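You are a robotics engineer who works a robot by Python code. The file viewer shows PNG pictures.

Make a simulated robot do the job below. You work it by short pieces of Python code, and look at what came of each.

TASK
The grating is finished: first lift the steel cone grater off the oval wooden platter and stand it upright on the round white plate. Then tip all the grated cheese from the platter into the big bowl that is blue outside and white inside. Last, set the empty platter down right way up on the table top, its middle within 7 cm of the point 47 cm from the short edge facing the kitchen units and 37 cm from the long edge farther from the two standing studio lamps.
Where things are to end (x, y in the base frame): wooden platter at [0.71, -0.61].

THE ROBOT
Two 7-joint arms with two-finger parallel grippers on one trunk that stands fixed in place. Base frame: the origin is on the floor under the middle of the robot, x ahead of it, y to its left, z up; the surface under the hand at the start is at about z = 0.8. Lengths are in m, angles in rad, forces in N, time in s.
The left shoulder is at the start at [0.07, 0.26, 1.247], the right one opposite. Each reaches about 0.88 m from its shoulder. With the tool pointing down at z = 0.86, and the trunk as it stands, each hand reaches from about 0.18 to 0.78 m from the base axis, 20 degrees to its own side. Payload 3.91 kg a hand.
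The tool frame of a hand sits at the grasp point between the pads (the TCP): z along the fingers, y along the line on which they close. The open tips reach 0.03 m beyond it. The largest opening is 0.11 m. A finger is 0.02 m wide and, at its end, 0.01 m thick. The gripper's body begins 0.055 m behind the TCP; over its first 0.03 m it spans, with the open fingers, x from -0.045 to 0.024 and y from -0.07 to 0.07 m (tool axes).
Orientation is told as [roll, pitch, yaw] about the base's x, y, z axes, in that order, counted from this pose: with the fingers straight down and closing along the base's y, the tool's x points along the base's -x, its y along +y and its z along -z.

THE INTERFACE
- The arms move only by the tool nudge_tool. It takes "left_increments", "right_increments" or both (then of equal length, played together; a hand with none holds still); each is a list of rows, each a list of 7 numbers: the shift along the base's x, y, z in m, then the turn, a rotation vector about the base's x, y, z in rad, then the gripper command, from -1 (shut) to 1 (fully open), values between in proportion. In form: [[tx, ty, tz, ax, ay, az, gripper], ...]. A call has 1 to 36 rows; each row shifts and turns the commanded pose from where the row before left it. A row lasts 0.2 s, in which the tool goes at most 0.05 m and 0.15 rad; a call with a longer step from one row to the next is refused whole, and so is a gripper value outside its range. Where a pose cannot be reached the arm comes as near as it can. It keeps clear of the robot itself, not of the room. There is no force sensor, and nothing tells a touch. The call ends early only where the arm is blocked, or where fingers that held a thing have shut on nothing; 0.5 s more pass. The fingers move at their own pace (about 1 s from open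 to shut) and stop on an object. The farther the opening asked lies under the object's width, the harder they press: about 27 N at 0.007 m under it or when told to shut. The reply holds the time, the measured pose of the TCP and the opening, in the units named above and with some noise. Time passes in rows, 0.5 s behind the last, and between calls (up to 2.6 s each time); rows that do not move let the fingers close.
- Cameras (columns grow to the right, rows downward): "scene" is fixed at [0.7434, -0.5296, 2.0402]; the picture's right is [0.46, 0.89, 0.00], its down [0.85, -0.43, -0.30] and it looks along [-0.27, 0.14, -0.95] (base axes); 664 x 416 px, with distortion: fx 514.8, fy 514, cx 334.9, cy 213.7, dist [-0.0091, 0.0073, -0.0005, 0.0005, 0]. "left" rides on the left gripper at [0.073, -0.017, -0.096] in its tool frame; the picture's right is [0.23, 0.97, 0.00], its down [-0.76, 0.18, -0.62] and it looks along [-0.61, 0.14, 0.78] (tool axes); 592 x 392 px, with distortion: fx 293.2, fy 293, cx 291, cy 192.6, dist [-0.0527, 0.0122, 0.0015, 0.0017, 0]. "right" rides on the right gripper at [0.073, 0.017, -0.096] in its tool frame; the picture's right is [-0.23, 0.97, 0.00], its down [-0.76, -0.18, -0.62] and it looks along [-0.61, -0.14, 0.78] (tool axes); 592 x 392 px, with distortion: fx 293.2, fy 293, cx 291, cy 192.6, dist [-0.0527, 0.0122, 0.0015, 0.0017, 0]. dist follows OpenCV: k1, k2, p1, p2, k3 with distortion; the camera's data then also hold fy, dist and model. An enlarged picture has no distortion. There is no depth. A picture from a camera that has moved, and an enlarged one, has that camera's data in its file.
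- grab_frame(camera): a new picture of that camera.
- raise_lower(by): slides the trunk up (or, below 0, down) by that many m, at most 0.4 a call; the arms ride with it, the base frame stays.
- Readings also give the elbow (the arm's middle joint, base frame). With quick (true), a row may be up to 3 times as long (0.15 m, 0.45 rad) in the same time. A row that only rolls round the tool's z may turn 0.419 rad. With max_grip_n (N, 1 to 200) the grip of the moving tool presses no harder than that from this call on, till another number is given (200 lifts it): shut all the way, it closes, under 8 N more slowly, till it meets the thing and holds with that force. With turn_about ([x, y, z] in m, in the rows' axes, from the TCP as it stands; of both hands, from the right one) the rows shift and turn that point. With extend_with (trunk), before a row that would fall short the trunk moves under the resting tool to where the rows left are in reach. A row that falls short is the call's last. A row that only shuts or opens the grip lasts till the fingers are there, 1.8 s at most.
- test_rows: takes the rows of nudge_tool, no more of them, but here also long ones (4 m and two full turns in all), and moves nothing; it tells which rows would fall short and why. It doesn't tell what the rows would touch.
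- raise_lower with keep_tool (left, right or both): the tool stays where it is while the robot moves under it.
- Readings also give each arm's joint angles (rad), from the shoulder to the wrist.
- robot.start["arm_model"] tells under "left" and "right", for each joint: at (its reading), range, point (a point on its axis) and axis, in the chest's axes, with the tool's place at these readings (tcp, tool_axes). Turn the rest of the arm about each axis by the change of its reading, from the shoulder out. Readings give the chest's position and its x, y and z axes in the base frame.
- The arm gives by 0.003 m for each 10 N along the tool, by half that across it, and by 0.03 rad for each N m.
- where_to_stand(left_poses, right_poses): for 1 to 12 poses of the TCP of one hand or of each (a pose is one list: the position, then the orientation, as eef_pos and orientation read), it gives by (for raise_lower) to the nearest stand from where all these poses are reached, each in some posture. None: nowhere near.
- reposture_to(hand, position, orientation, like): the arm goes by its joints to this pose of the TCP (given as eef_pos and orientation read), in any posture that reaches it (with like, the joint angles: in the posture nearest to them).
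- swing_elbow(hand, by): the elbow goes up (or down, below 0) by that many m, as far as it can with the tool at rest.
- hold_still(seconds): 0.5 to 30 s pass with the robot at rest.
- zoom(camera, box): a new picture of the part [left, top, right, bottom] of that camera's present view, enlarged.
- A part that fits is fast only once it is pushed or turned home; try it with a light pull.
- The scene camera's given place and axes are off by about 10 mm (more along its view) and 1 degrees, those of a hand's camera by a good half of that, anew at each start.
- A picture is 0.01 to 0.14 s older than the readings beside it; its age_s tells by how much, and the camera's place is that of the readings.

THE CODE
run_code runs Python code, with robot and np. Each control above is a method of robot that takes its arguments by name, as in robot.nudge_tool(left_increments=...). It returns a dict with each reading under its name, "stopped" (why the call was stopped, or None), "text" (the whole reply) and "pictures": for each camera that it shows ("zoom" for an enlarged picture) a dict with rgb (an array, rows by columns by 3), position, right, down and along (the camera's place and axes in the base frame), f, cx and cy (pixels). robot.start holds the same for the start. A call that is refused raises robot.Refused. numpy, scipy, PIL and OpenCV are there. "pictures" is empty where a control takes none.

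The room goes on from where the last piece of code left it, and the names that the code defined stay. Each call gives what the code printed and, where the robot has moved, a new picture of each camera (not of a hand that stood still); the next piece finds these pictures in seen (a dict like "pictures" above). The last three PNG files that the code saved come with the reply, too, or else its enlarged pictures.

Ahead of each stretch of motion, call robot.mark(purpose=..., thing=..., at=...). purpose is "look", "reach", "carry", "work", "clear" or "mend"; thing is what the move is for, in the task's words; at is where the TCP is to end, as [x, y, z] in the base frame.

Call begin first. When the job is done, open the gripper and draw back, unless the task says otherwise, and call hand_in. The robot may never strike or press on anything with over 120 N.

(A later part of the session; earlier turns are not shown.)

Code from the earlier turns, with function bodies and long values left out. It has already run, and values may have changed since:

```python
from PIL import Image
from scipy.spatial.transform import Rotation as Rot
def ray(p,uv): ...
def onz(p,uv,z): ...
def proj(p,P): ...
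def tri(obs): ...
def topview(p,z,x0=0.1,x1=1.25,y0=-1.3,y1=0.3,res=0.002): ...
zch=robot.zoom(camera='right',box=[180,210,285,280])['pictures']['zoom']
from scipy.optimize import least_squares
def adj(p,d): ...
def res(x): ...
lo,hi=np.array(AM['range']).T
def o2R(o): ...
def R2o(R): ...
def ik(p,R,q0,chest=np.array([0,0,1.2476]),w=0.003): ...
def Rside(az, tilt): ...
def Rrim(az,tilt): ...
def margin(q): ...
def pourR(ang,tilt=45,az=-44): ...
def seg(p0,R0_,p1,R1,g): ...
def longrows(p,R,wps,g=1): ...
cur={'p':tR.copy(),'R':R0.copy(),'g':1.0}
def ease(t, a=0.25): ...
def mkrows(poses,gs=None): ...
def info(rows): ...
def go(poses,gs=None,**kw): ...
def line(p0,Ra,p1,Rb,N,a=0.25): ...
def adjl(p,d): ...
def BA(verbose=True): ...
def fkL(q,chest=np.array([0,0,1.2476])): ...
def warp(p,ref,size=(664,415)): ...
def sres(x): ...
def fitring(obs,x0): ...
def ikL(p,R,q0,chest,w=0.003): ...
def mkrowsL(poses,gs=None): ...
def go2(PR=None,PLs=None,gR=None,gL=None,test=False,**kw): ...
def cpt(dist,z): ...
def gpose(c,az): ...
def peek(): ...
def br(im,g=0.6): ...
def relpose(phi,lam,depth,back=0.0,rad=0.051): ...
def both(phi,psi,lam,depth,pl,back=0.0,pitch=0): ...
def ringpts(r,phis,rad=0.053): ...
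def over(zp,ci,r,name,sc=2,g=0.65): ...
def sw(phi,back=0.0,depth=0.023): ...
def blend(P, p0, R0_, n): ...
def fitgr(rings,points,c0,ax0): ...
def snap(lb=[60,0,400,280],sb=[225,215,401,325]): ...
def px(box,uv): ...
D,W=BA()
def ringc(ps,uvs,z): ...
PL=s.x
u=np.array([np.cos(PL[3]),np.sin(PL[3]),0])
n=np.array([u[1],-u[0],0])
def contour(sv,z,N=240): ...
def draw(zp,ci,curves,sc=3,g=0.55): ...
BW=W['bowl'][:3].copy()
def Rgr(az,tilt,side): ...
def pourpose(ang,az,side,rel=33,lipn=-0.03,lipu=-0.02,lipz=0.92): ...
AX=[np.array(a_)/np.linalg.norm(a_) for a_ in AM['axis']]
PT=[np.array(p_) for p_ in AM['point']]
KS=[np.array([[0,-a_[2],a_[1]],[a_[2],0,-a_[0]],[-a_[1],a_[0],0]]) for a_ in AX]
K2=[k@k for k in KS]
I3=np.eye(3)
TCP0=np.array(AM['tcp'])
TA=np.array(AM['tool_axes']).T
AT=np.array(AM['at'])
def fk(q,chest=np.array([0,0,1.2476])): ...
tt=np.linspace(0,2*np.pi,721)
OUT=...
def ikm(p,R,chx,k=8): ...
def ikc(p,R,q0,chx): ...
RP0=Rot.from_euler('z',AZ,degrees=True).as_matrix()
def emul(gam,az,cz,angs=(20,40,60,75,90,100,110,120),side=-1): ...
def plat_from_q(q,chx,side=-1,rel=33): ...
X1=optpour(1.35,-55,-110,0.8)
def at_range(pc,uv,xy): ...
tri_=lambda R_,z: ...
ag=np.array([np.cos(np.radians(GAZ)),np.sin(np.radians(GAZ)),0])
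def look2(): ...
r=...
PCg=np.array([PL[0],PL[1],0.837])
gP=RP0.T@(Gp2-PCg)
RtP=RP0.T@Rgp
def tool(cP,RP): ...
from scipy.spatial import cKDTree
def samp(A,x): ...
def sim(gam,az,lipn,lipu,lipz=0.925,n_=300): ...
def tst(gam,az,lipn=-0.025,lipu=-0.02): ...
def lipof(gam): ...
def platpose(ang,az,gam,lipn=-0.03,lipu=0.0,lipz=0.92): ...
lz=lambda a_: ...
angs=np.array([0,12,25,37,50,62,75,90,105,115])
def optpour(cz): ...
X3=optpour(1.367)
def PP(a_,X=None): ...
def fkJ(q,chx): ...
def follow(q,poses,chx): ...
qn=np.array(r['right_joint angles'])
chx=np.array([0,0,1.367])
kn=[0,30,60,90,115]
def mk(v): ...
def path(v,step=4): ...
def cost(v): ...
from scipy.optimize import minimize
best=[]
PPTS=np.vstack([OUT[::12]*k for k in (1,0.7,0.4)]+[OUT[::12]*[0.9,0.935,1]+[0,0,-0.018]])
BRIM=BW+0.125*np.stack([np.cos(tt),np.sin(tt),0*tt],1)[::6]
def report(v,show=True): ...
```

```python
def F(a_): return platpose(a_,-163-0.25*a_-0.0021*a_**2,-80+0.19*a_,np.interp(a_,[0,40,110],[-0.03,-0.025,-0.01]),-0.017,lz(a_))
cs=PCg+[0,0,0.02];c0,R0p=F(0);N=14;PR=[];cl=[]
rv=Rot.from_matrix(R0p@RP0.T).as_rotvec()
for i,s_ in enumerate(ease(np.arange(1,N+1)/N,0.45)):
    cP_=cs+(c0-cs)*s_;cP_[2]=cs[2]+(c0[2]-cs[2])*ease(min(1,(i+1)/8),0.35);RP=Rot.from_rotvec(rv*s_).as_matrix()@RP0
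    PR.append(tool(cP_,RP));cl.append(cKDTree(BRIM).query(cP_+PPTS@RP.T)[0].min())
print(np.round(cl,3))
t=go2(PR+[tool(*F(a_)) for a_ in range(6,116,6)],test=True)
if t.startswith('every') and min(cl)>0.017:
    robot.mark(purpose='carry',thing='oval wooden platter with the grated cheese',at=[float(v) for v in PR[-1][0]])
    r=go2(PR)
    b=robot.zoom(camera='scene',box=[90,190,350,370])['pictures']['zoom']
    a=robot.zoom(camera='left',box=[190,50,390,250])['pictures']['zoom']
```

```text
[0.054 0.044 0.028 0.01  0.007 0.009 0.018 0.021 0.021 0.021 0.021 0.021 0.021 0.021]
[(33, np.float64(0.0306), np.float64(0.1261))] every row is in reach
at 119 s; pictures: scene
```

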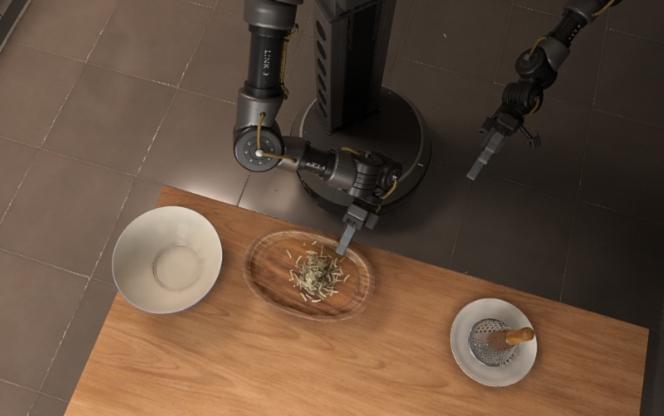

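```python
N=17;PR=[];cl=[];cc=cs+0.04*n+0.015*u
for i,s_ in enumerate(ease(np.arange(1,N+1)/N,0.4)):
    cP_=(1-s_)**2*cs+2*s_*(1-s_)*cc+s_**2*c0;cP_[2]=cs[2]+(c0[2]+0.004-cs[2])*ease(min(1,(i+1)/8),0.35);RP=Rot.from_rotvec(rv*s_).as_matrix()@RP0
    PR.append(tool(cP_,RP));cl.append(cKDTree(BRIM).query(cP_+PPTS@RP.T)[0].min())
print(np.round(cl,3))
t=go2(PR+[tool(*F(a_)) for a_ in range(6,116,6)],test=True)
if t.startswith('every') and min(cl)>0.02:
    robot.mark(purpose='carry',thing='oval wooden platter with the grated cheese',at=[float(v) for v in PR[-1][0]])
    r=go2(PR)
    b=robot.zoom(camera='scene',box=[90,190,350,370])['pictures']['zoom']
    a=robot.zoom(camera='left',box=[190,50,390,250])['pictures']['zoom']
```

```text
[0.055 0.048 0.04  0.036 0.037 0.042 0.039 0.033 0.026 0.025 0.025 0.025 0.025 0.025 0.025 0.025 0.025]
[(36, np.float64(0.0276), np.float64(0.1261))] every row is in reach
stopped: None t 123.4 chest [0.0007, -0.0016, 1.3675]
right [0.5615, -0.5607, 0.9444] err [0.0018 0.0022 0.0024] rerr [ 0.003  -0.0022  0.0028] w 0.0153 q [0.693, 0.625, -0.771, 1.091, -0.506, -1.777, 0.817] elbow [0.2913, -0.4627, 1.1317]
at 123 s; pictures: scene, right, 287_zoom.png, 288_zoom.png
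```

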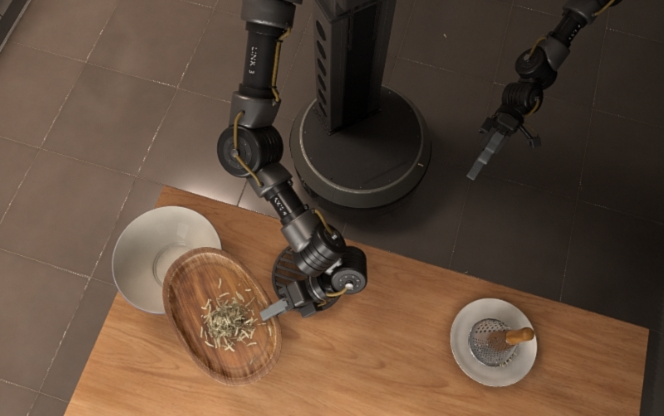

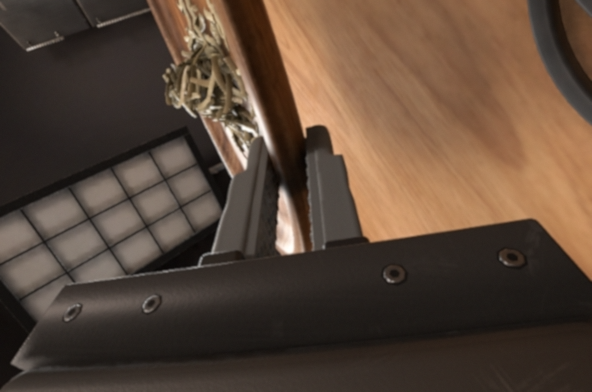

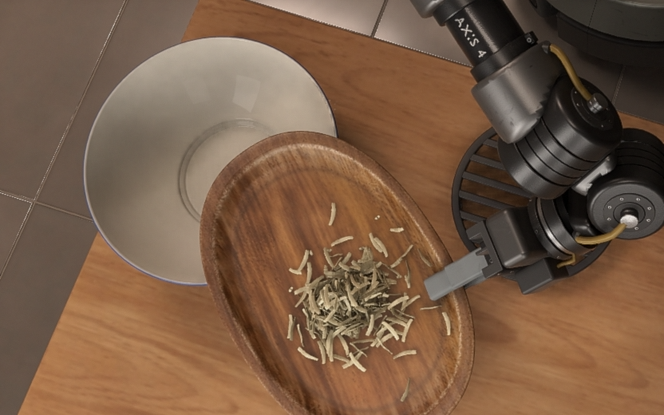

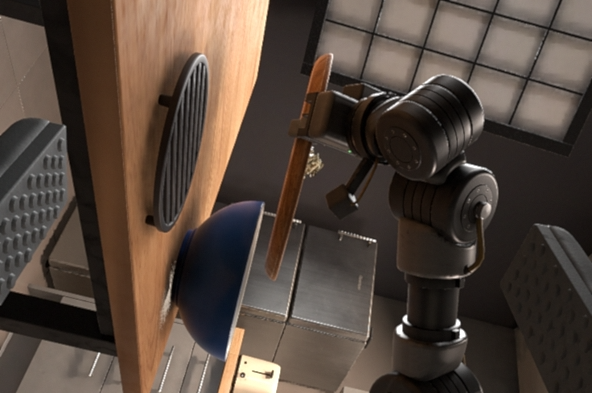

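```python
def F(a_): return platpose(a_,-163-0.25*a_-0.0021*a_**2,-80+0.19*a_,np.interp(a_,[0,25,110],[-0.03,-0.018,-0.01]),np.interp(a_,[0,25,110],[-0.017,-0.010,-0.012]),lz(a_))
A_=[1.5,5,10,15,19.5,23.5]+list(np.arange(26.5,59,2.5))+[58.5,59.5]
print(np.round([cKDTree(BRIM).query(F(a_)[0]+PPTS@F(a_)[1].T)[0].min() for a_ in A_],3))
PR=[tool(*F(a_)) for a_ in A_]
t=go2(PR+[tool(*F(a_)) for a_ in range(64,116,5)],test=True)
if t.startswith('every'):
    robot.mark(purpose='work',thing='tip the grated cheese from the platter into the big bowl',at=[float(v) for v in tool(*F(105))[0]])
    r=go2(PR)
    b=robot.zoom(camera='scene',box=[70,180,330,360])['pictures']['zoom']
    a=robot.zoom(camera='left',box=[200,70,430,260])['pictures']['zoom']
```

```text
[0.021 0.021 0.021 0.022 0.024 0.026 0.027 0.027 0.028 0.03  0.031 0.033 0.035 0.036 0.038 0.039 0.041 0.043 0.045 0.046 0.047]
[(32, np.float64(0.0215), np.float64(0.1051))] every row is in reach
stopped: None t 128.1 chest [0.0007, -0.0004, 1.3668]
right [0.4808, -0.6879, 1.1189] err [0.0008 0.0002 0.0022] rerr [-0.0039  0.0025 -0.0028] w 0.0153 q [0.283, 0.801, 0.162, 1.726, -0.251, -1.791, 1.058] elbow [0.1696, -0.5344, 1.1266]
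at 129 s; pictures: scene, right, 292_zoom.png, 293_zoom.png
```

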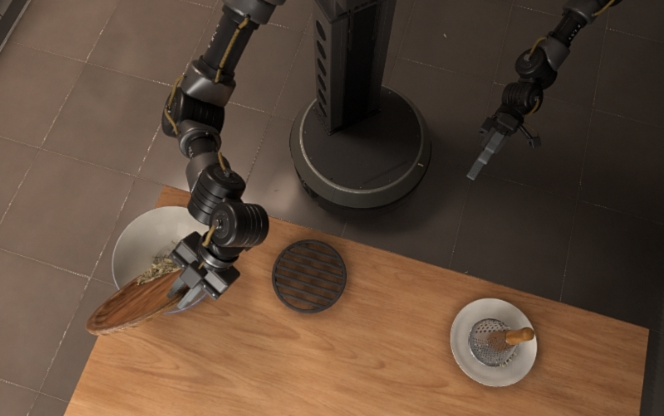

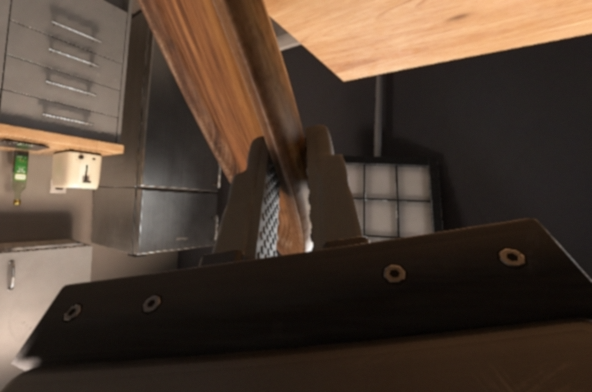

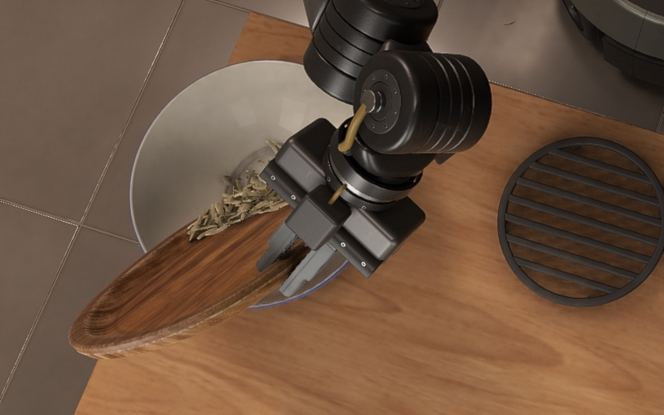

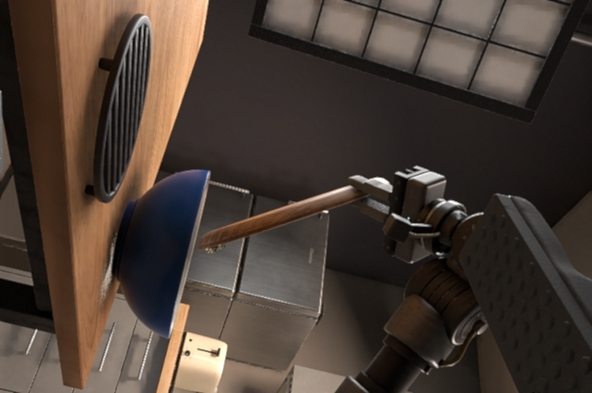

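```python
lz=lambda a_:np.interp(a_,[0,15,30,50,60,72],[0.94,0.925,0.912,0.905,0.905,0.888])
A_=59.5+(108-59.5)*ease(np.arange(1,18)/17,0.15)
print(np.round([cKDTree(BRIM).query(F(a_)[0]+PPTS@F(a_)[1].T)[0].min() for a_ in A_],3))
PR=[tool(*F(a_)) for a_ in A_]
t=go2(PR,test=True)
if t.startswith('every'):
    r=go2(PR)
    b=robot.zoom(camera='scene',box=[60,170,290,330])['pictures']['zoom']
    a=robot.zoom(camera='left',box=[210,110,435,260])['pictures']['zoom']
```

```text
[0.047 0.047 0.046 0.045 0.044 0.045 0.046 0.047 0.047 0.048 0.048 0.049 0.049 0.049 0.048 0.048 0.048]
[(17, np.float64(0.0142), np.float64(0.0703))] every row is in reach
stopped: None t 132.7 chest [0.0005, -0.0003, 1.3667]
right [0.2962, -0.6669, 1.1295] err [0.0006 0.0023 0.0015] rerr [0.0048 0.0046 0.0007] w 0.015 q [-0.827, 1.11, 0.532, 2.3, -0.12, -1.784, 2.524] elbow [-0.0252, -0.6053, 1.2436]
at 133 s; pictures: scene, right, 297_zoom.png, 298_zoom.png
```

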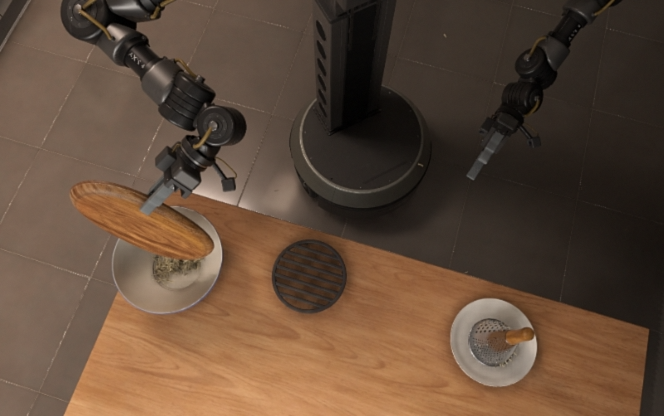

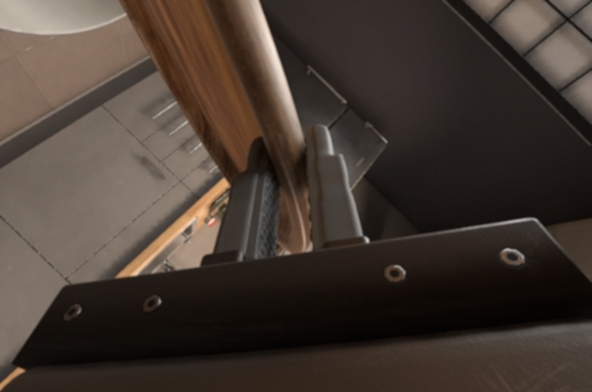

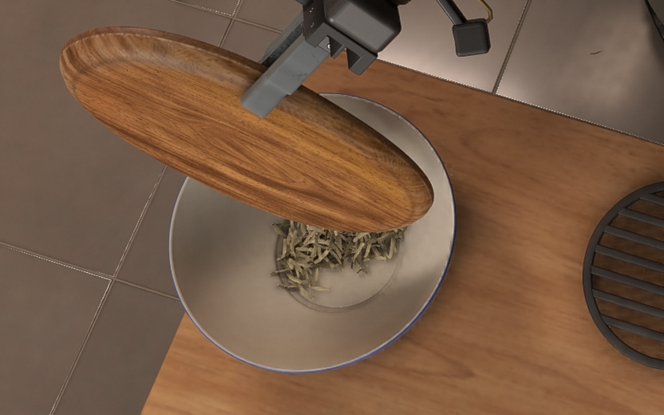

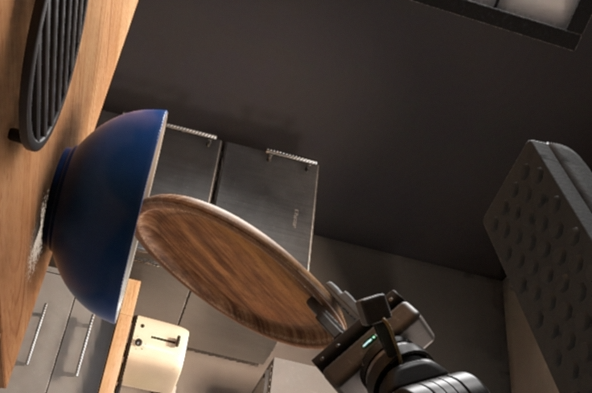

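```python
r=go2(line(cur['p'],cur['R'],cur['p']+[0,0,0.022],cur['R'],3,0.4))
a=robot.zoom(camera='left',box=[250,175,355,245])['pictures']['zoom']
```

```text
stopped: None t 133.6 chest [0.0006, -0.0003, 1.3667]
right [0.297, -0.6681, 1.1508] err [0.0014 0.0011 0.0008] rerr [ 0.002   0.     -0.0003] w 0.015 q [-0.799, 1.077, 0.586, 2.328, -0.086, -1.806, 2.409] elbow [-0.0292, -0.6031, 1.2324]
at 134 s; pictures: scene, right, 301_zoom.png
```

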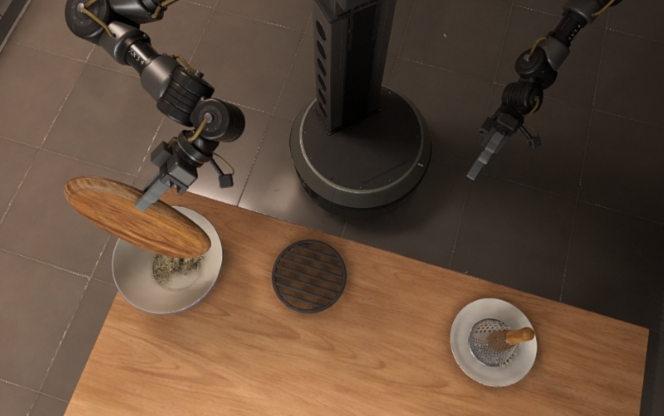

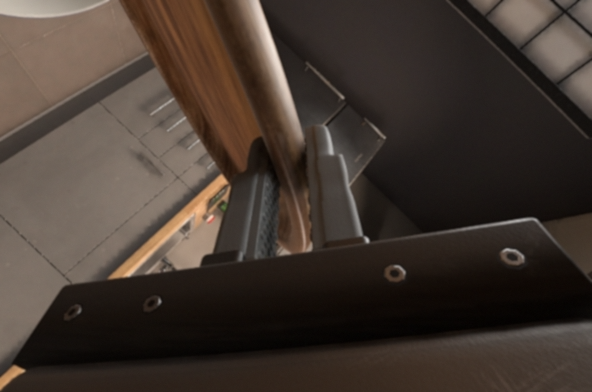

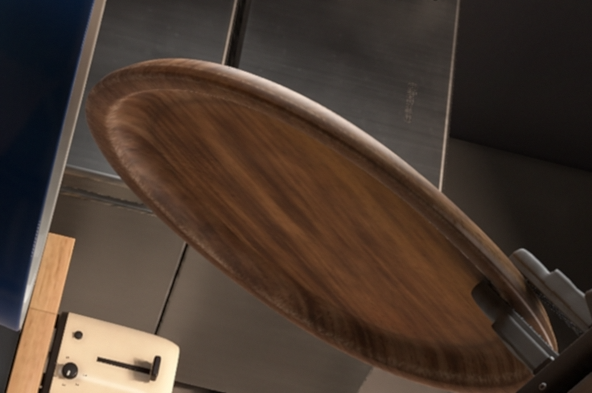

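```python
print('block',onz(adjl(zch,D[1]),[(287,117),(364,149),(237,186)],0.80))
TG=np.array([0.709,-0.611,0.0])
RPl=Rot.from_euler('z',-50,degrees=True).as_matrix();agT=RPl@RP0.T@ag;xT=np.array([-agT[1],agT[0],0])
RPT=Rot.from_rotvec(xT*np.radians(3.5)).as_matrix()@RPl
cT=TG.copy();cT[2]=0.84-(RPT@gP)[2]
cA,RA=F(0);cA=cA+[0,0,0.022];rvT=Rot.from_matrix(RPT@RA.T).as_rotvec()
N=31;PR=[];cl=[];low=[]
for i in range(N):
    a_=108*(1-ease(min(1,(i+1)/24),0.2));c,R=F(a_);c=c+[0,0,0.022]
    s1=ease(np.clip((i+1-11)/16,0,1),0.4);s2=ease(np.clip((i+1-19)/12,0,1),0.5)
    c=c+(cT-cA)*[s1,s1,s2];R=Rot.from_rotvec(rvT*s1).as_matrix()@R
    PR.append(tool(c,R));X=c+PPTS@R.T;cl.append(cKDTree(BRIM).query(X)[0].min());low.append(X[:,2].min())
print(np.round(cl,3),np.round(low,3),PR[-1][0])
t=go2(PR+[(PR[-1][0]-[0,0,0.014],PR[-1][1])],test=True)
if t.startswith('every') and min(cl)>0.03 and info(mkrows(PR))[2]<0.15 and info(mkrows(PR))[1]<0.05:
    robot.mark(purpose='carry',thing='empty wooden platter',at=[float(v) for v in PR[-1][0]-[0,0,0.012]])
    r=go2(PR)
    b=robot.zoom(camera='scene',box=[100,195,240,320])['pictures']['zoom']
    a=robot.zoom(camera='left',box=[200,0,340,130])['pictures']['zoom']
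    c_=robot.zoom(camera='right',box=[180,0,450,260])['pictures']['zoom']
    Image.fromarray(np.rot90(draw(c_,1,[],2,0.5),-1)).save('a.png');Image.fromarray(np.rot90(draw(a,2,[],3,0.5)[:,450:1400])).save('b.png');Image.fromarray(draw(b,0,[],1.5,0.8)).save('c.png')
```

```text
block [[ 0.8324 -0.7482  0.8   ]
 [ 0.8628 -0.7184  0.8   ]
 [ 0.8752 -0.7914  0.8   ]]
[0.061 0.061 0.062 0.062 0.061 0.061 0.06  0.059 0.059 0.061 0.063 0.059 0.054 0.049 0.044 0.037 0.031 0.028 0.035 0.05  0.068 0.081 0.092 0.101 0.108 0.116
 0.122 0.126 0.13  0.132 0.133] [0.91  0.91  0.91  0.91  0.91  0.91  0.91  0.91  0.912 0.92  0.927 0.925 0.924 0.924 0.924 0.924 0.926 0.929 0.932 0.934 0.931 0.923 0.911 0.895 0.875 0.856
 0.84  0.827 0.819 0.813 0.812] [ 0.692  -0.4968  0.84  ]
[(32, np.float64(0.0332), np.float64(0.1479))] right hand would fall short: row 30, 32 (row 30: the arm is stretched; short by 0.006 m and 0.0 rad; the last pose is in reach with the trunk moved by -0.15 m; with extend_with the robot looks for a place from which the rows are in reach)
at 134 s; pictures: scene
```

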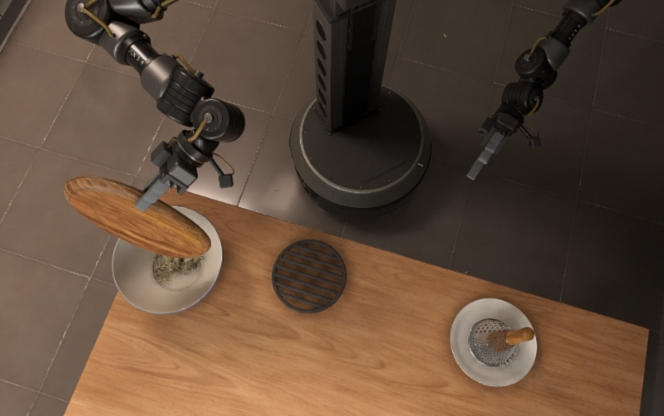

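```python
RPl=Rot.from_euler('z',-47,degrees=True).as_matrix();agT=RPl@RP0.T@ag;xT=np.array([-agT[1],agT[0],0])
RPT=Rot.from_rotvec(xT*np.radians(3.5)).as_matrix()@RPl
cT=TG.copy();cT[2]=0.94-(RPT@gP)[2];rvT=Rot.from_matrix(RPT@RA.T).as_rotvec()
N=28;PR=[];cl=[]
for i in range(N):
    a_=108*(1-ease(min(1,(i+1)/24),0.2));c,R=F(a_);c=c+[0,0,0.022]
    s1=ease(np.clip((i+1-13)/15,0,1),0.4);s2=ease(np.clip((i+1-20)/8,0,1),0.5)
    c=c+(cT-cA)*[s1,s1,s2];R=Rot.from_rotvec(rvT*s1).as_matrix()@R
    PR.append(tool(c,R));cl.append(cKDTree(BRIM).query(c+PPTS@R.T)[0].min())
print(min(cl),PR[-1][0])
t=go2(PR+[(PR[-1][0]-[0,0,0.016],PR[-1][1])],test=True)
if t.startswith('every') and min(cl)>0.03 and info(mkrows(PR))[2]<0.15 and info(mkrows(PR))[1]<0.05:
    robot.mark(purpose='carry',thing='empty wooden platter',at=[float(v) for v in PR[-1][0]-[0,0,0.112]])
    r=go2(PR)
    if r['stopped'] is None:
        z0=r['chest position'][2];r=robot.raise_lower(by=-0.1,keep_tool='left');print(r['text'])
        cur['p']=cur['p']+[0,0,r['chest position'][2]-z0]
    b=robot.zoom(camera='scene',box=[100,195,240,320])['pictures']['zoom']
    a=robot.zoom(camera='left',box=[200,0,340,130])['pictures']['zoom']
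    c_=robot.zoom(camera='right',box=[180,0,450,260])['pictures']['zoom']
    Image.fromarray(np.rot90(draw(c_,1,[],2,0.5),-1)).save('a.png');Image.fromarray(np.rot90(draw(a,2,[],3,0.5)[:,450:1400])).save('b.png');Image.fromarray(draw(b,0,[],1.5,0.8)).save('c.png')
```

```text
0.032308261125453125 [ 0.686  -0.4978  0.94  ]
[(29, np.float64(0.0317), np.float64(0.1502))] every row is in reach
at 134 s; pictures: scene
```

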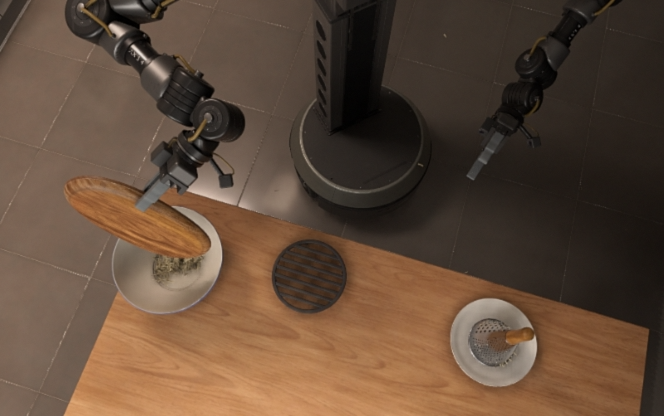

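```python
N=29;PR=[];cl=[]
for i in range(N):
    a_=108*(1-ease(min(1,(i+1)/25),0.2));c,R=F(a_);c=c+[0,0,0.022]
    s1=ease(np.clip((i+1-14)/15,0,1),0.4);s2=ease(np.clip((i+1-21)/8,0,1),0.5)
    c=c+(cT-cA)*[s1,s1,s2];R=Rot.from_rotvec(rvT*s1).as_matrix()@R
    PR.append(tool(c,R));cl.append(cKDTree(BRIM).query(c+PPTS@R.T)[0].min())
print(min(cl),PR[-1][0])
t=go2(PR+[(PR[-1][0]-[0,0,0.016],PR[-1][1])],test=True)
if t.startswith('every') and min(cl)>0.028:
    robot.mark(purpose='carry',thing='empty wooden platter',at=[float(v) for v in PR[-1][0]-[0,0,0.112]])
    r=go2(PR)
    if r['stopped'] is None:
        z0=r['chest position'][2];r=robot.raise_lower(by=-0.1,keep_tool='left');print(r['text'])
        cur['p']=cur['p']+[0,0,r['chest position'][2]-z0]
    b=robot.zoom(camera='scene',box=[100,195,240,320])['pictures']['zoom']
    a=robot.zoom(camera='left',box=[200,0,340,130])['pictures']['zoom']
    c_=robot.zoom(camera='right',box=[180,0,450,260])['pictures']['zoom']
    Image.fromarray(np.rot90(draw(c_,1,[],2,0.5),-1)).save('a.png');Image.fromarray(np.rot90(draw(a,2,[],3,0.5)[:,450:1400])).save('b.png');Image.fromarray(draw(b,0,[],1.5,0.8)).save('c.png')
```

```text
0.03294285306608437 [ 0.686  -0.4978  0.94  ]
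[(30, np.float64(0.0305), np.float64(0.1458))] every row is in reach
stopped: None t 139.7 chest [0.0008, -0.0002, 1.3667]
right [0.6867, -0.4972, 0.9417] err [0.0007 0.0006 0.0017] rerr [ 0.0008 -0.003  -0.0015] w 0.0154 q [0.937, 0.604, -1.26, 1.011, -0.361, -1.241, 0.579] elbow [0.3385, -0.4497, 1.1807]
time_s: 141.6
left_eef_pos: [0.4705, 0.0177, 0.9302]
left_orientation: [1.478, -0.006, -2.651]
left_grip_width: 0.11
left_joint angles: [0.705, 0.656, -1.545, 1.909, 0.279, -0.08, -0.791]
left_elbow: [0.2779, 0.4661, 1.026]
right_eef_pos: [0.6869, -0.4963, 0.8429]
right_orientation: [-0.987, -0.003, 0.55]
right_grip_width: 0.0154
right_joint angles: [0.937, 0.602, -1.26, 1.009, -0.358, -1.241, 0.578]
right_elbow: [0.3387, -0.4479, 1.0802]
trunk travel left (down, up): [-0.777, 0.163]
chest position: [0.0014, -0.0015, 1.2666]
chest axes: [[1.0, 0.0, -0.0008], [0.0, 1.0, 0.0004], [0.0008, -0.0004, 1.0]]
at 142 s; pictures: scene, right, a.png, b.png, c.png
```

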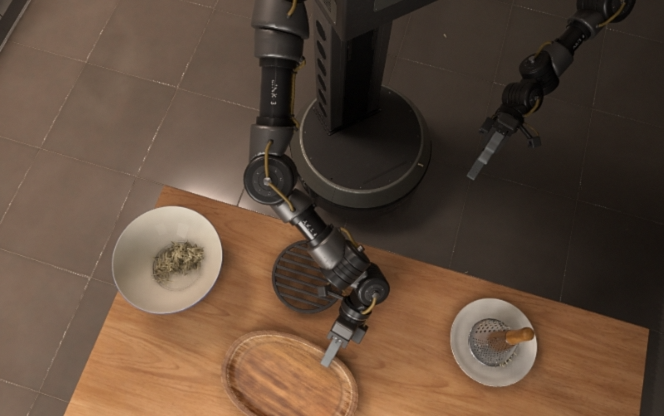

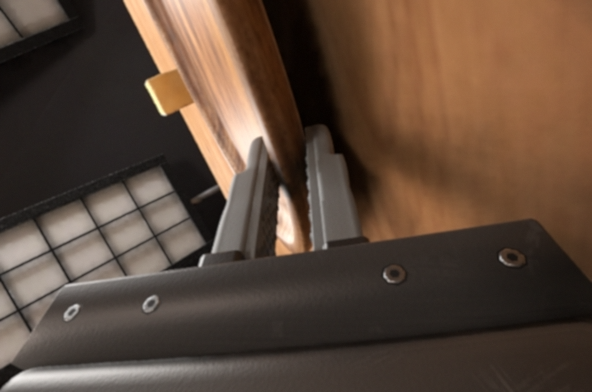

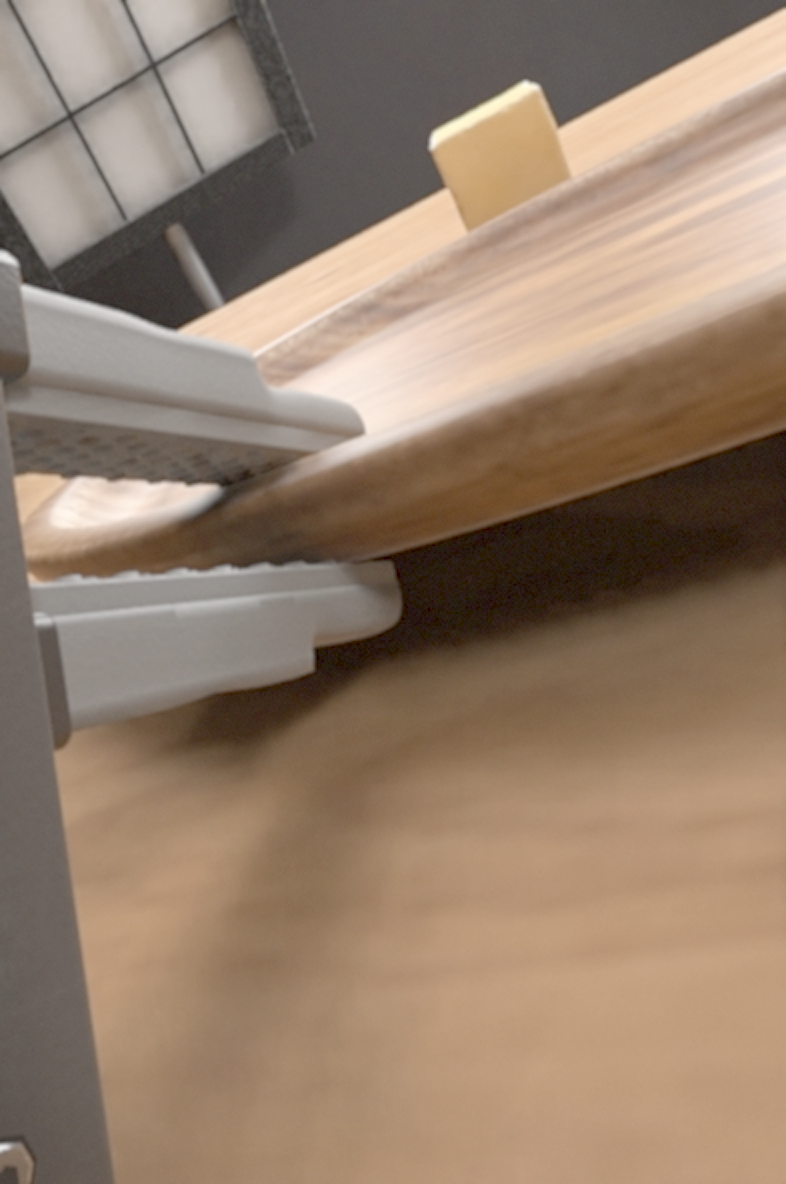

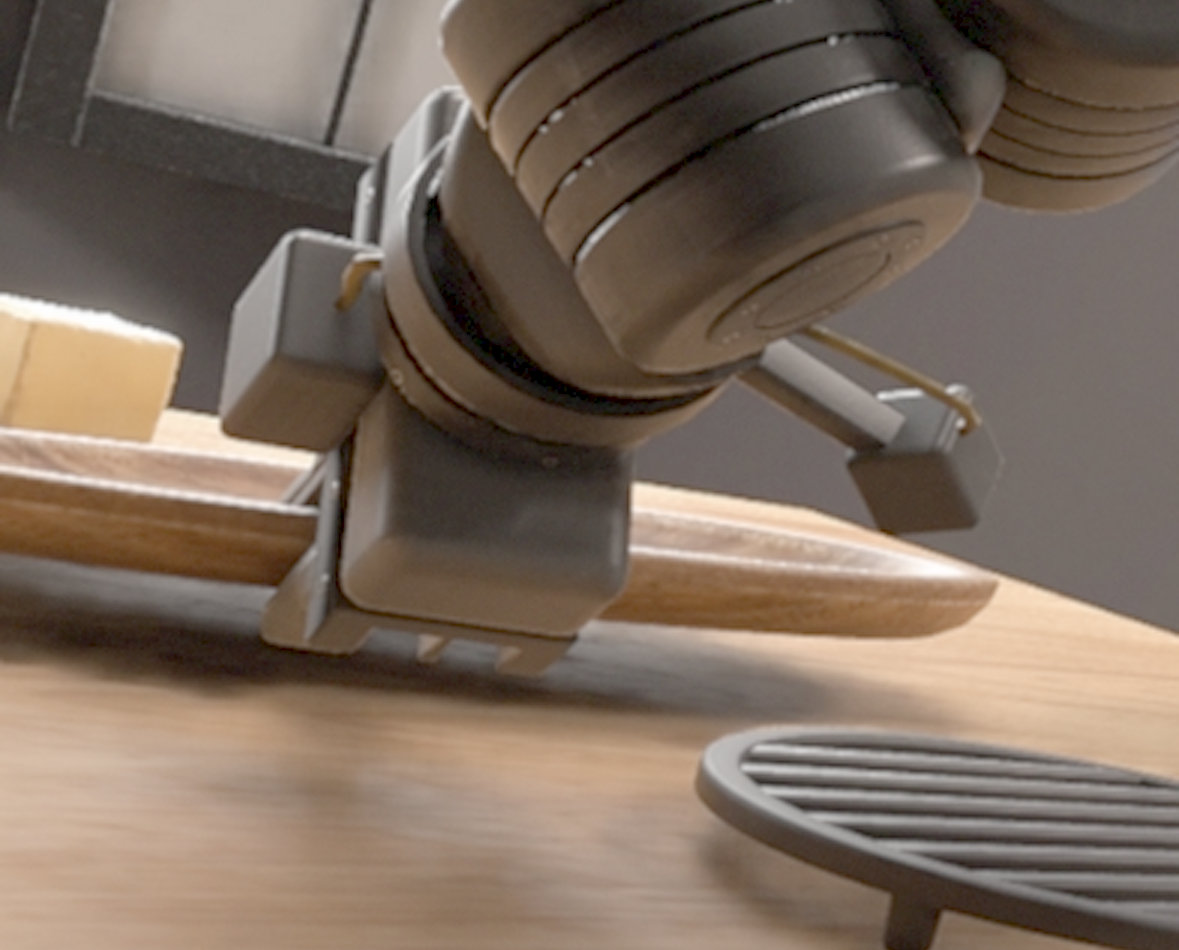

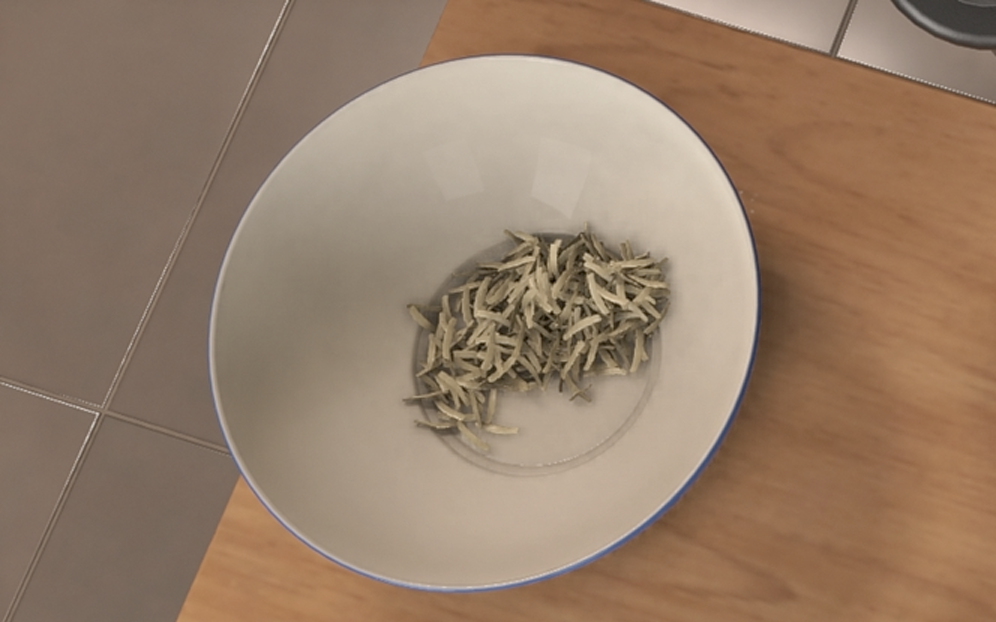

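```python
p0=cur['p'].copy();R=cur['R'];p1=p0-[0,0,0.010]
r=go2(line(p0,R,p1,R,4,0.4)+[(p1,R),(p1,R)],None,[-1]*5+[-0.6])
def look3():
    a=robot.zoom(camera='left',box=[200,0,340,130])['pictures']['zoom']
    c_=robot.zoom(camera='right',box=[180,0,450,260])['pictures']['zoom']
    Image.fromarray(np.rot90(draw(c_,1,[],1.5,0.5),-1)).save('a.png');Image.fromarray(np.rot90(draw(a,2,[],2.5,0.5)[:,350:1100])).save('b.png')
look3()
```

```text
stopped: None t 143.2 chest [0.0003, -0.0009, 1.2681]
right [0.6871, -0.4971, 0.8344] err [0.0011 0.0007 0.0045] rerr [-0.0019 -0.0082 -0.0015] w 0.0217 q [0.935, 0.588, -1.285, 0.972, -0.33, -1.216, 0.576] elbow [0.3409, -0.4457, 1.0798]
at 144 s; pictures: scene, right, a.png, b.png
```

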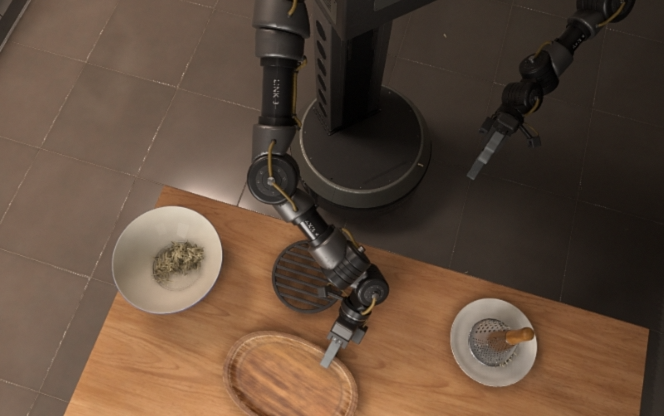

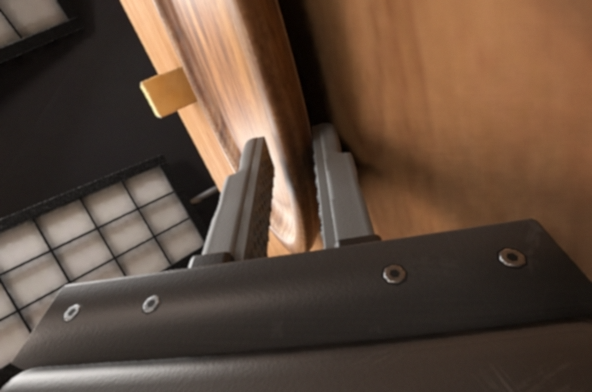

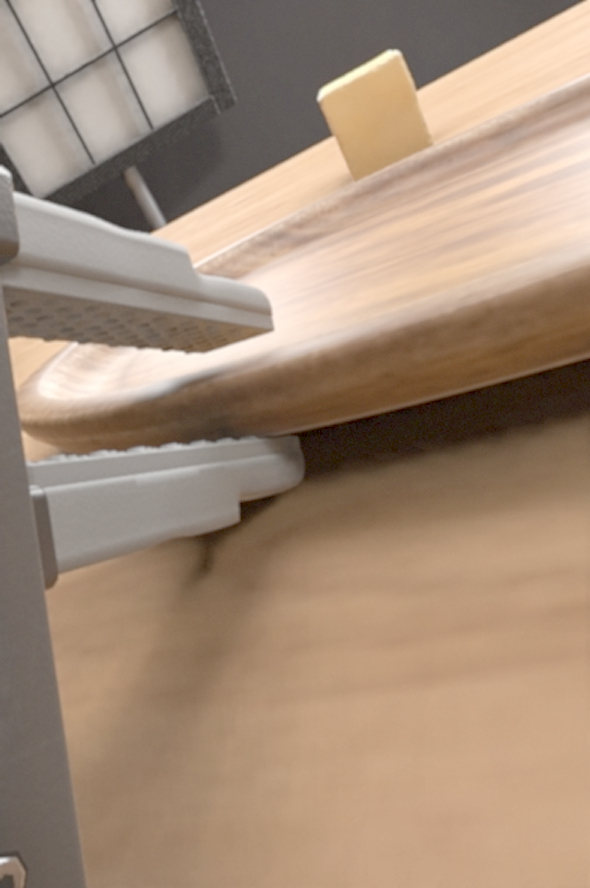

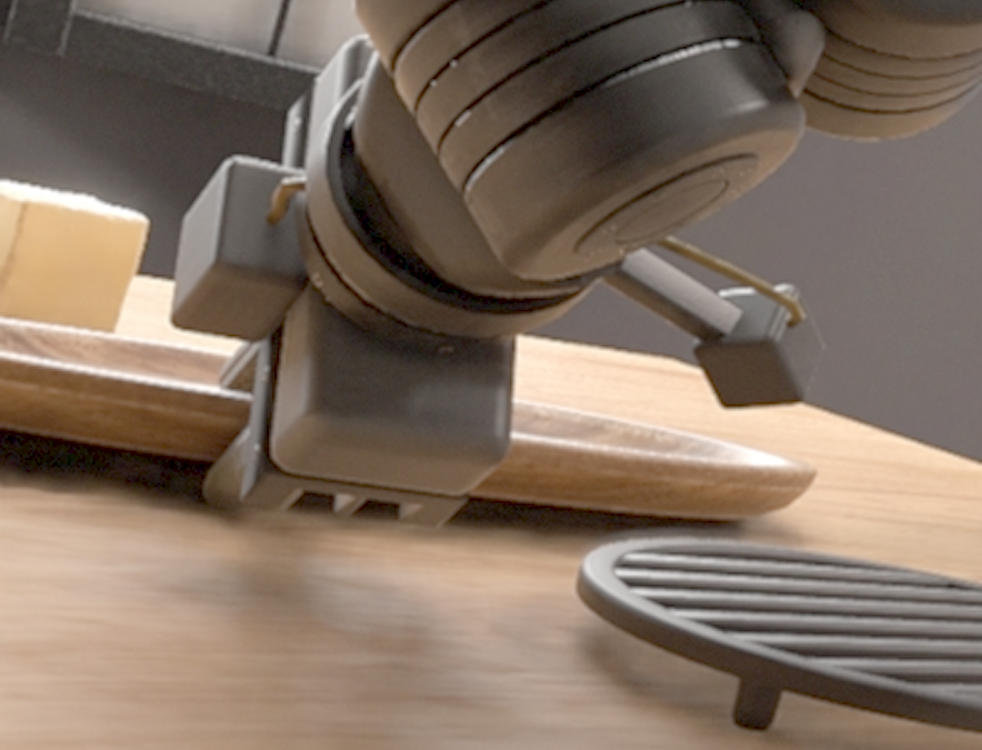

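```python
p0=cur['p'].copy();R=cur['R'];lowc=np.array([0,0.018,0.03]);print((R@lowc)[2])
piv=p0+R@lowc;PR=[]
for da,bk,dz in [(2.5,0.0005,0),(7,0.002,-0.0005),(11.5,0.005,-0.001),(14.5,0.009,-0.001),(16,0.014,-0.001),(16,0.020,0),(16,0.027,0.002),(16,0.034,0.006),(16,0.039,0.011)]:
    Rn=Rot.from_rotvec(xT*np.radians(da)).as_matrix()@R;PR.append((piv-bk*agT+[0,0,dz]-Rn@lowc,Rn))
t=go2(PR,test=True)
if t.startswith('every') and (R@lowc)[2]<-0.025:
    robot.mark(purpose='clear',thing='empty wooden platter',at=[float(v) for v in PR[-1][0]])
    r=go2(PR)
    look3()
```

```text
-0.031568054356570764
[(9, np.float64(0.0081), np.float64(0.0785))] every row is in reach
stopped: None t 146.7 chest [0.0005, -0.001, 1.268]
right [0.6706, -0.4723, 0.8461] err [0.0001 0.0002 0.0023] rerr [ 0.0006 -0.0032 -0.0025] w 0.0223 q [0.853, 0.574, -0.817, 1.047, -0.761, -1.25, 0.602] elbow [0.3318, -0.4472, 1.0692]
at 147 s; pictures: scene, right, a.png, b.png
```

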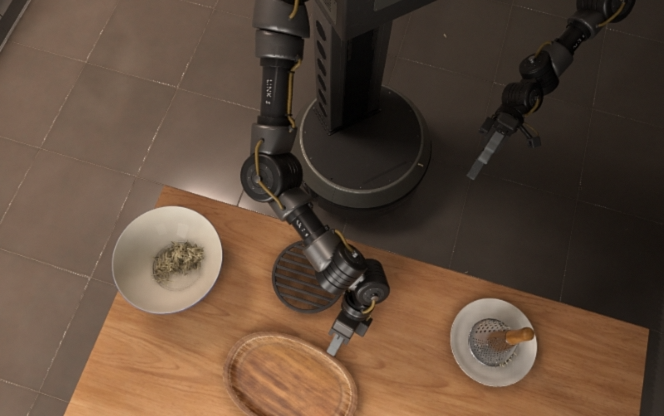

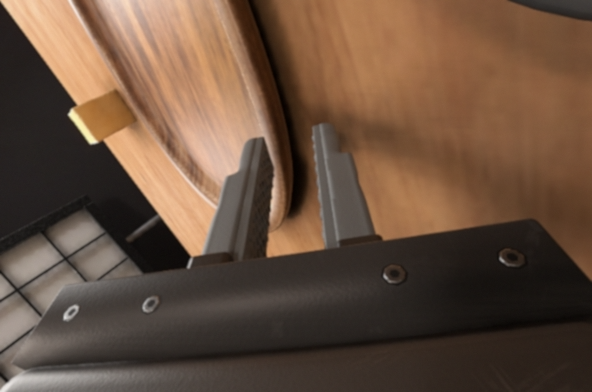

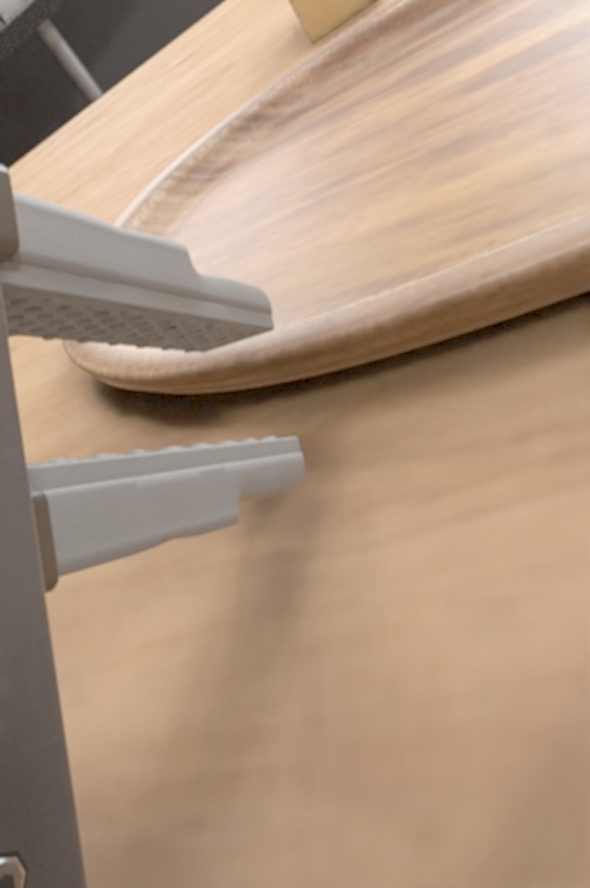

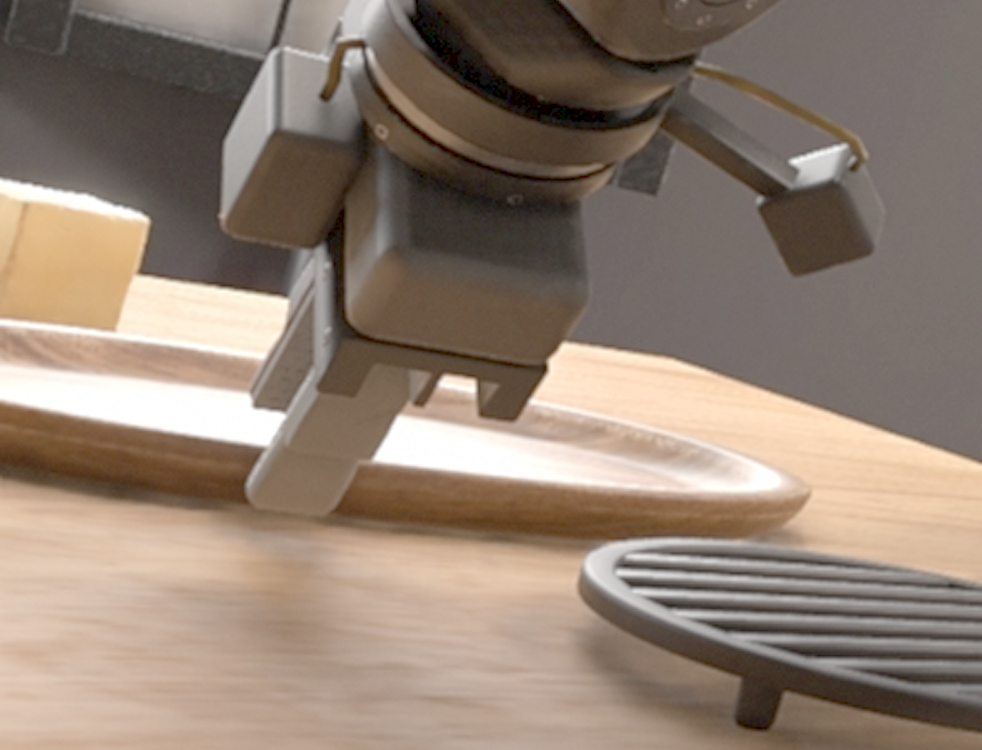

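```python
p1=cur['p']+[-0.07,0.04,0.16]
PR=line(cur['p'],cur['R'],p1,cur['R'],8,0.35)
t=go2(PR,test=True)
if t.startswith('every'):
    robot.mark(purpose='clear',thing='empty wooden platter',at=[float(v) for v in p1])
    r=go2(PR,None,[-0.6,-0.6,-0.4,0,0.4,0.8,1,1])
zf=robot.zoom(camera='scene',box=[195,300,385,416])['pictures']['zoom']
Image.fromarray(draw(zf,0,[(np.array([0.71,-0.61,0.818])+OUT[::4]@RPl.T,(0,255,0)),(np.array([[0.71,-0.61,0.81]]),(255,0,0))],1.5,0.8)).save('a.png')
Image.fromarray(robot.zoom(camera='scene',box=[420,285,570,400])['pictures']['zoom']['rgb']).save('b.png')
Image.fromarray(br(robot.zoom(camera='scene',box=[50,150,370,350])['pictures']['zoom']['rgb'],0.8)).save('c.png')
```

```text
[(8, np.float64(0.0345), np.float64(0.0))] every row is in reach
stopped: None t 150.1 chest [0.0011, -0.0001, 1.2669]
right [0.6205, -0.4396, 0.9563] err [ 0.02   -0.0071 -0.0475] rerr [-0.0003 -0.0037 -0.0025] w 0.0992 q [0.658, 0.59, -0.675, 1.607, 0.527, -1.798, -0.66] elbow [0.2904, -0.4542, 1.0246]
at 150 s; pictures: scene, right, a.png, b.png, c.png
```

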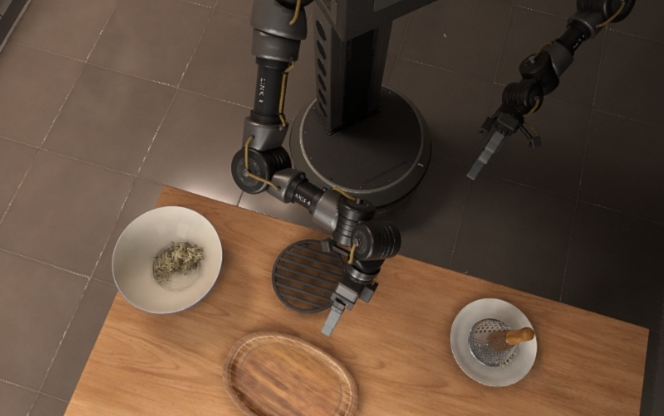

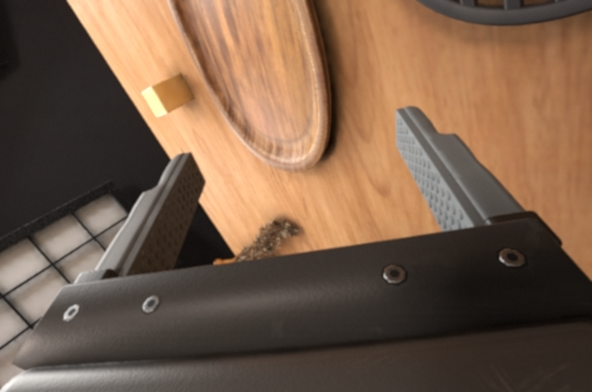

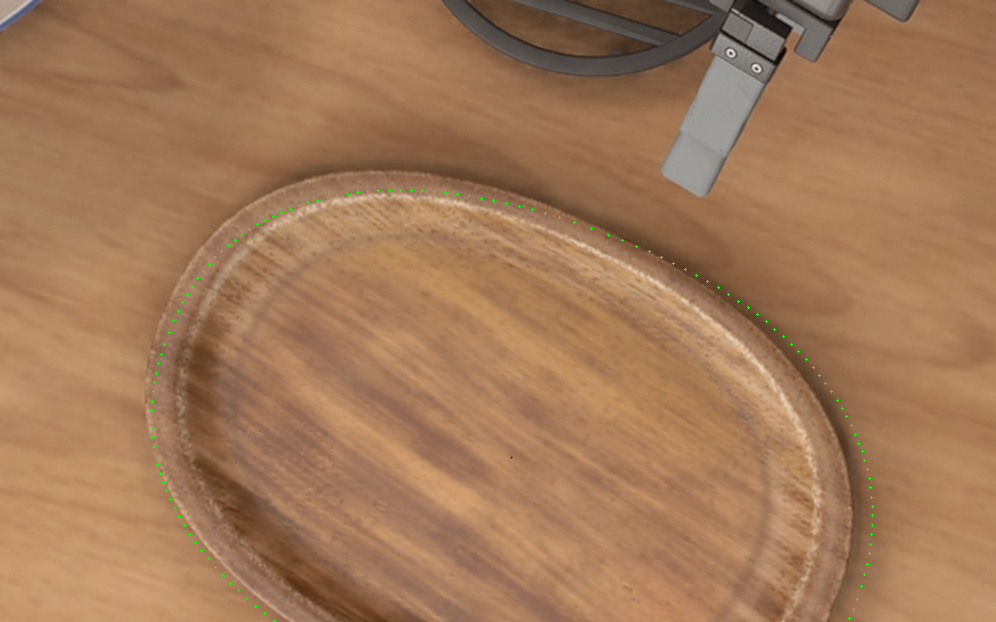

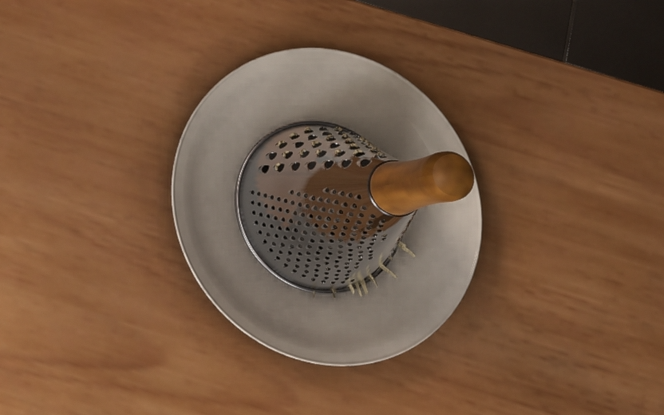

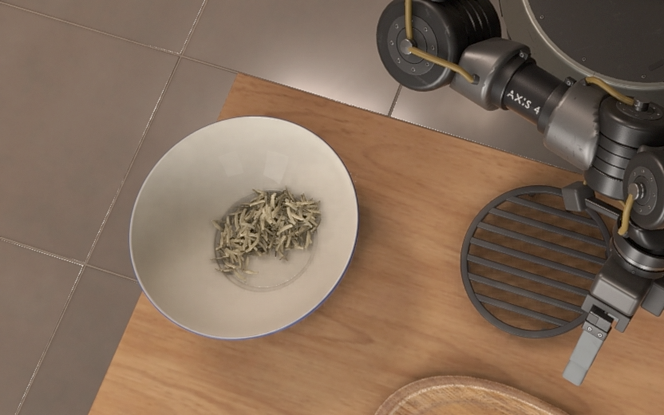

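Request:
hand_in()

```text
Handed in.
```

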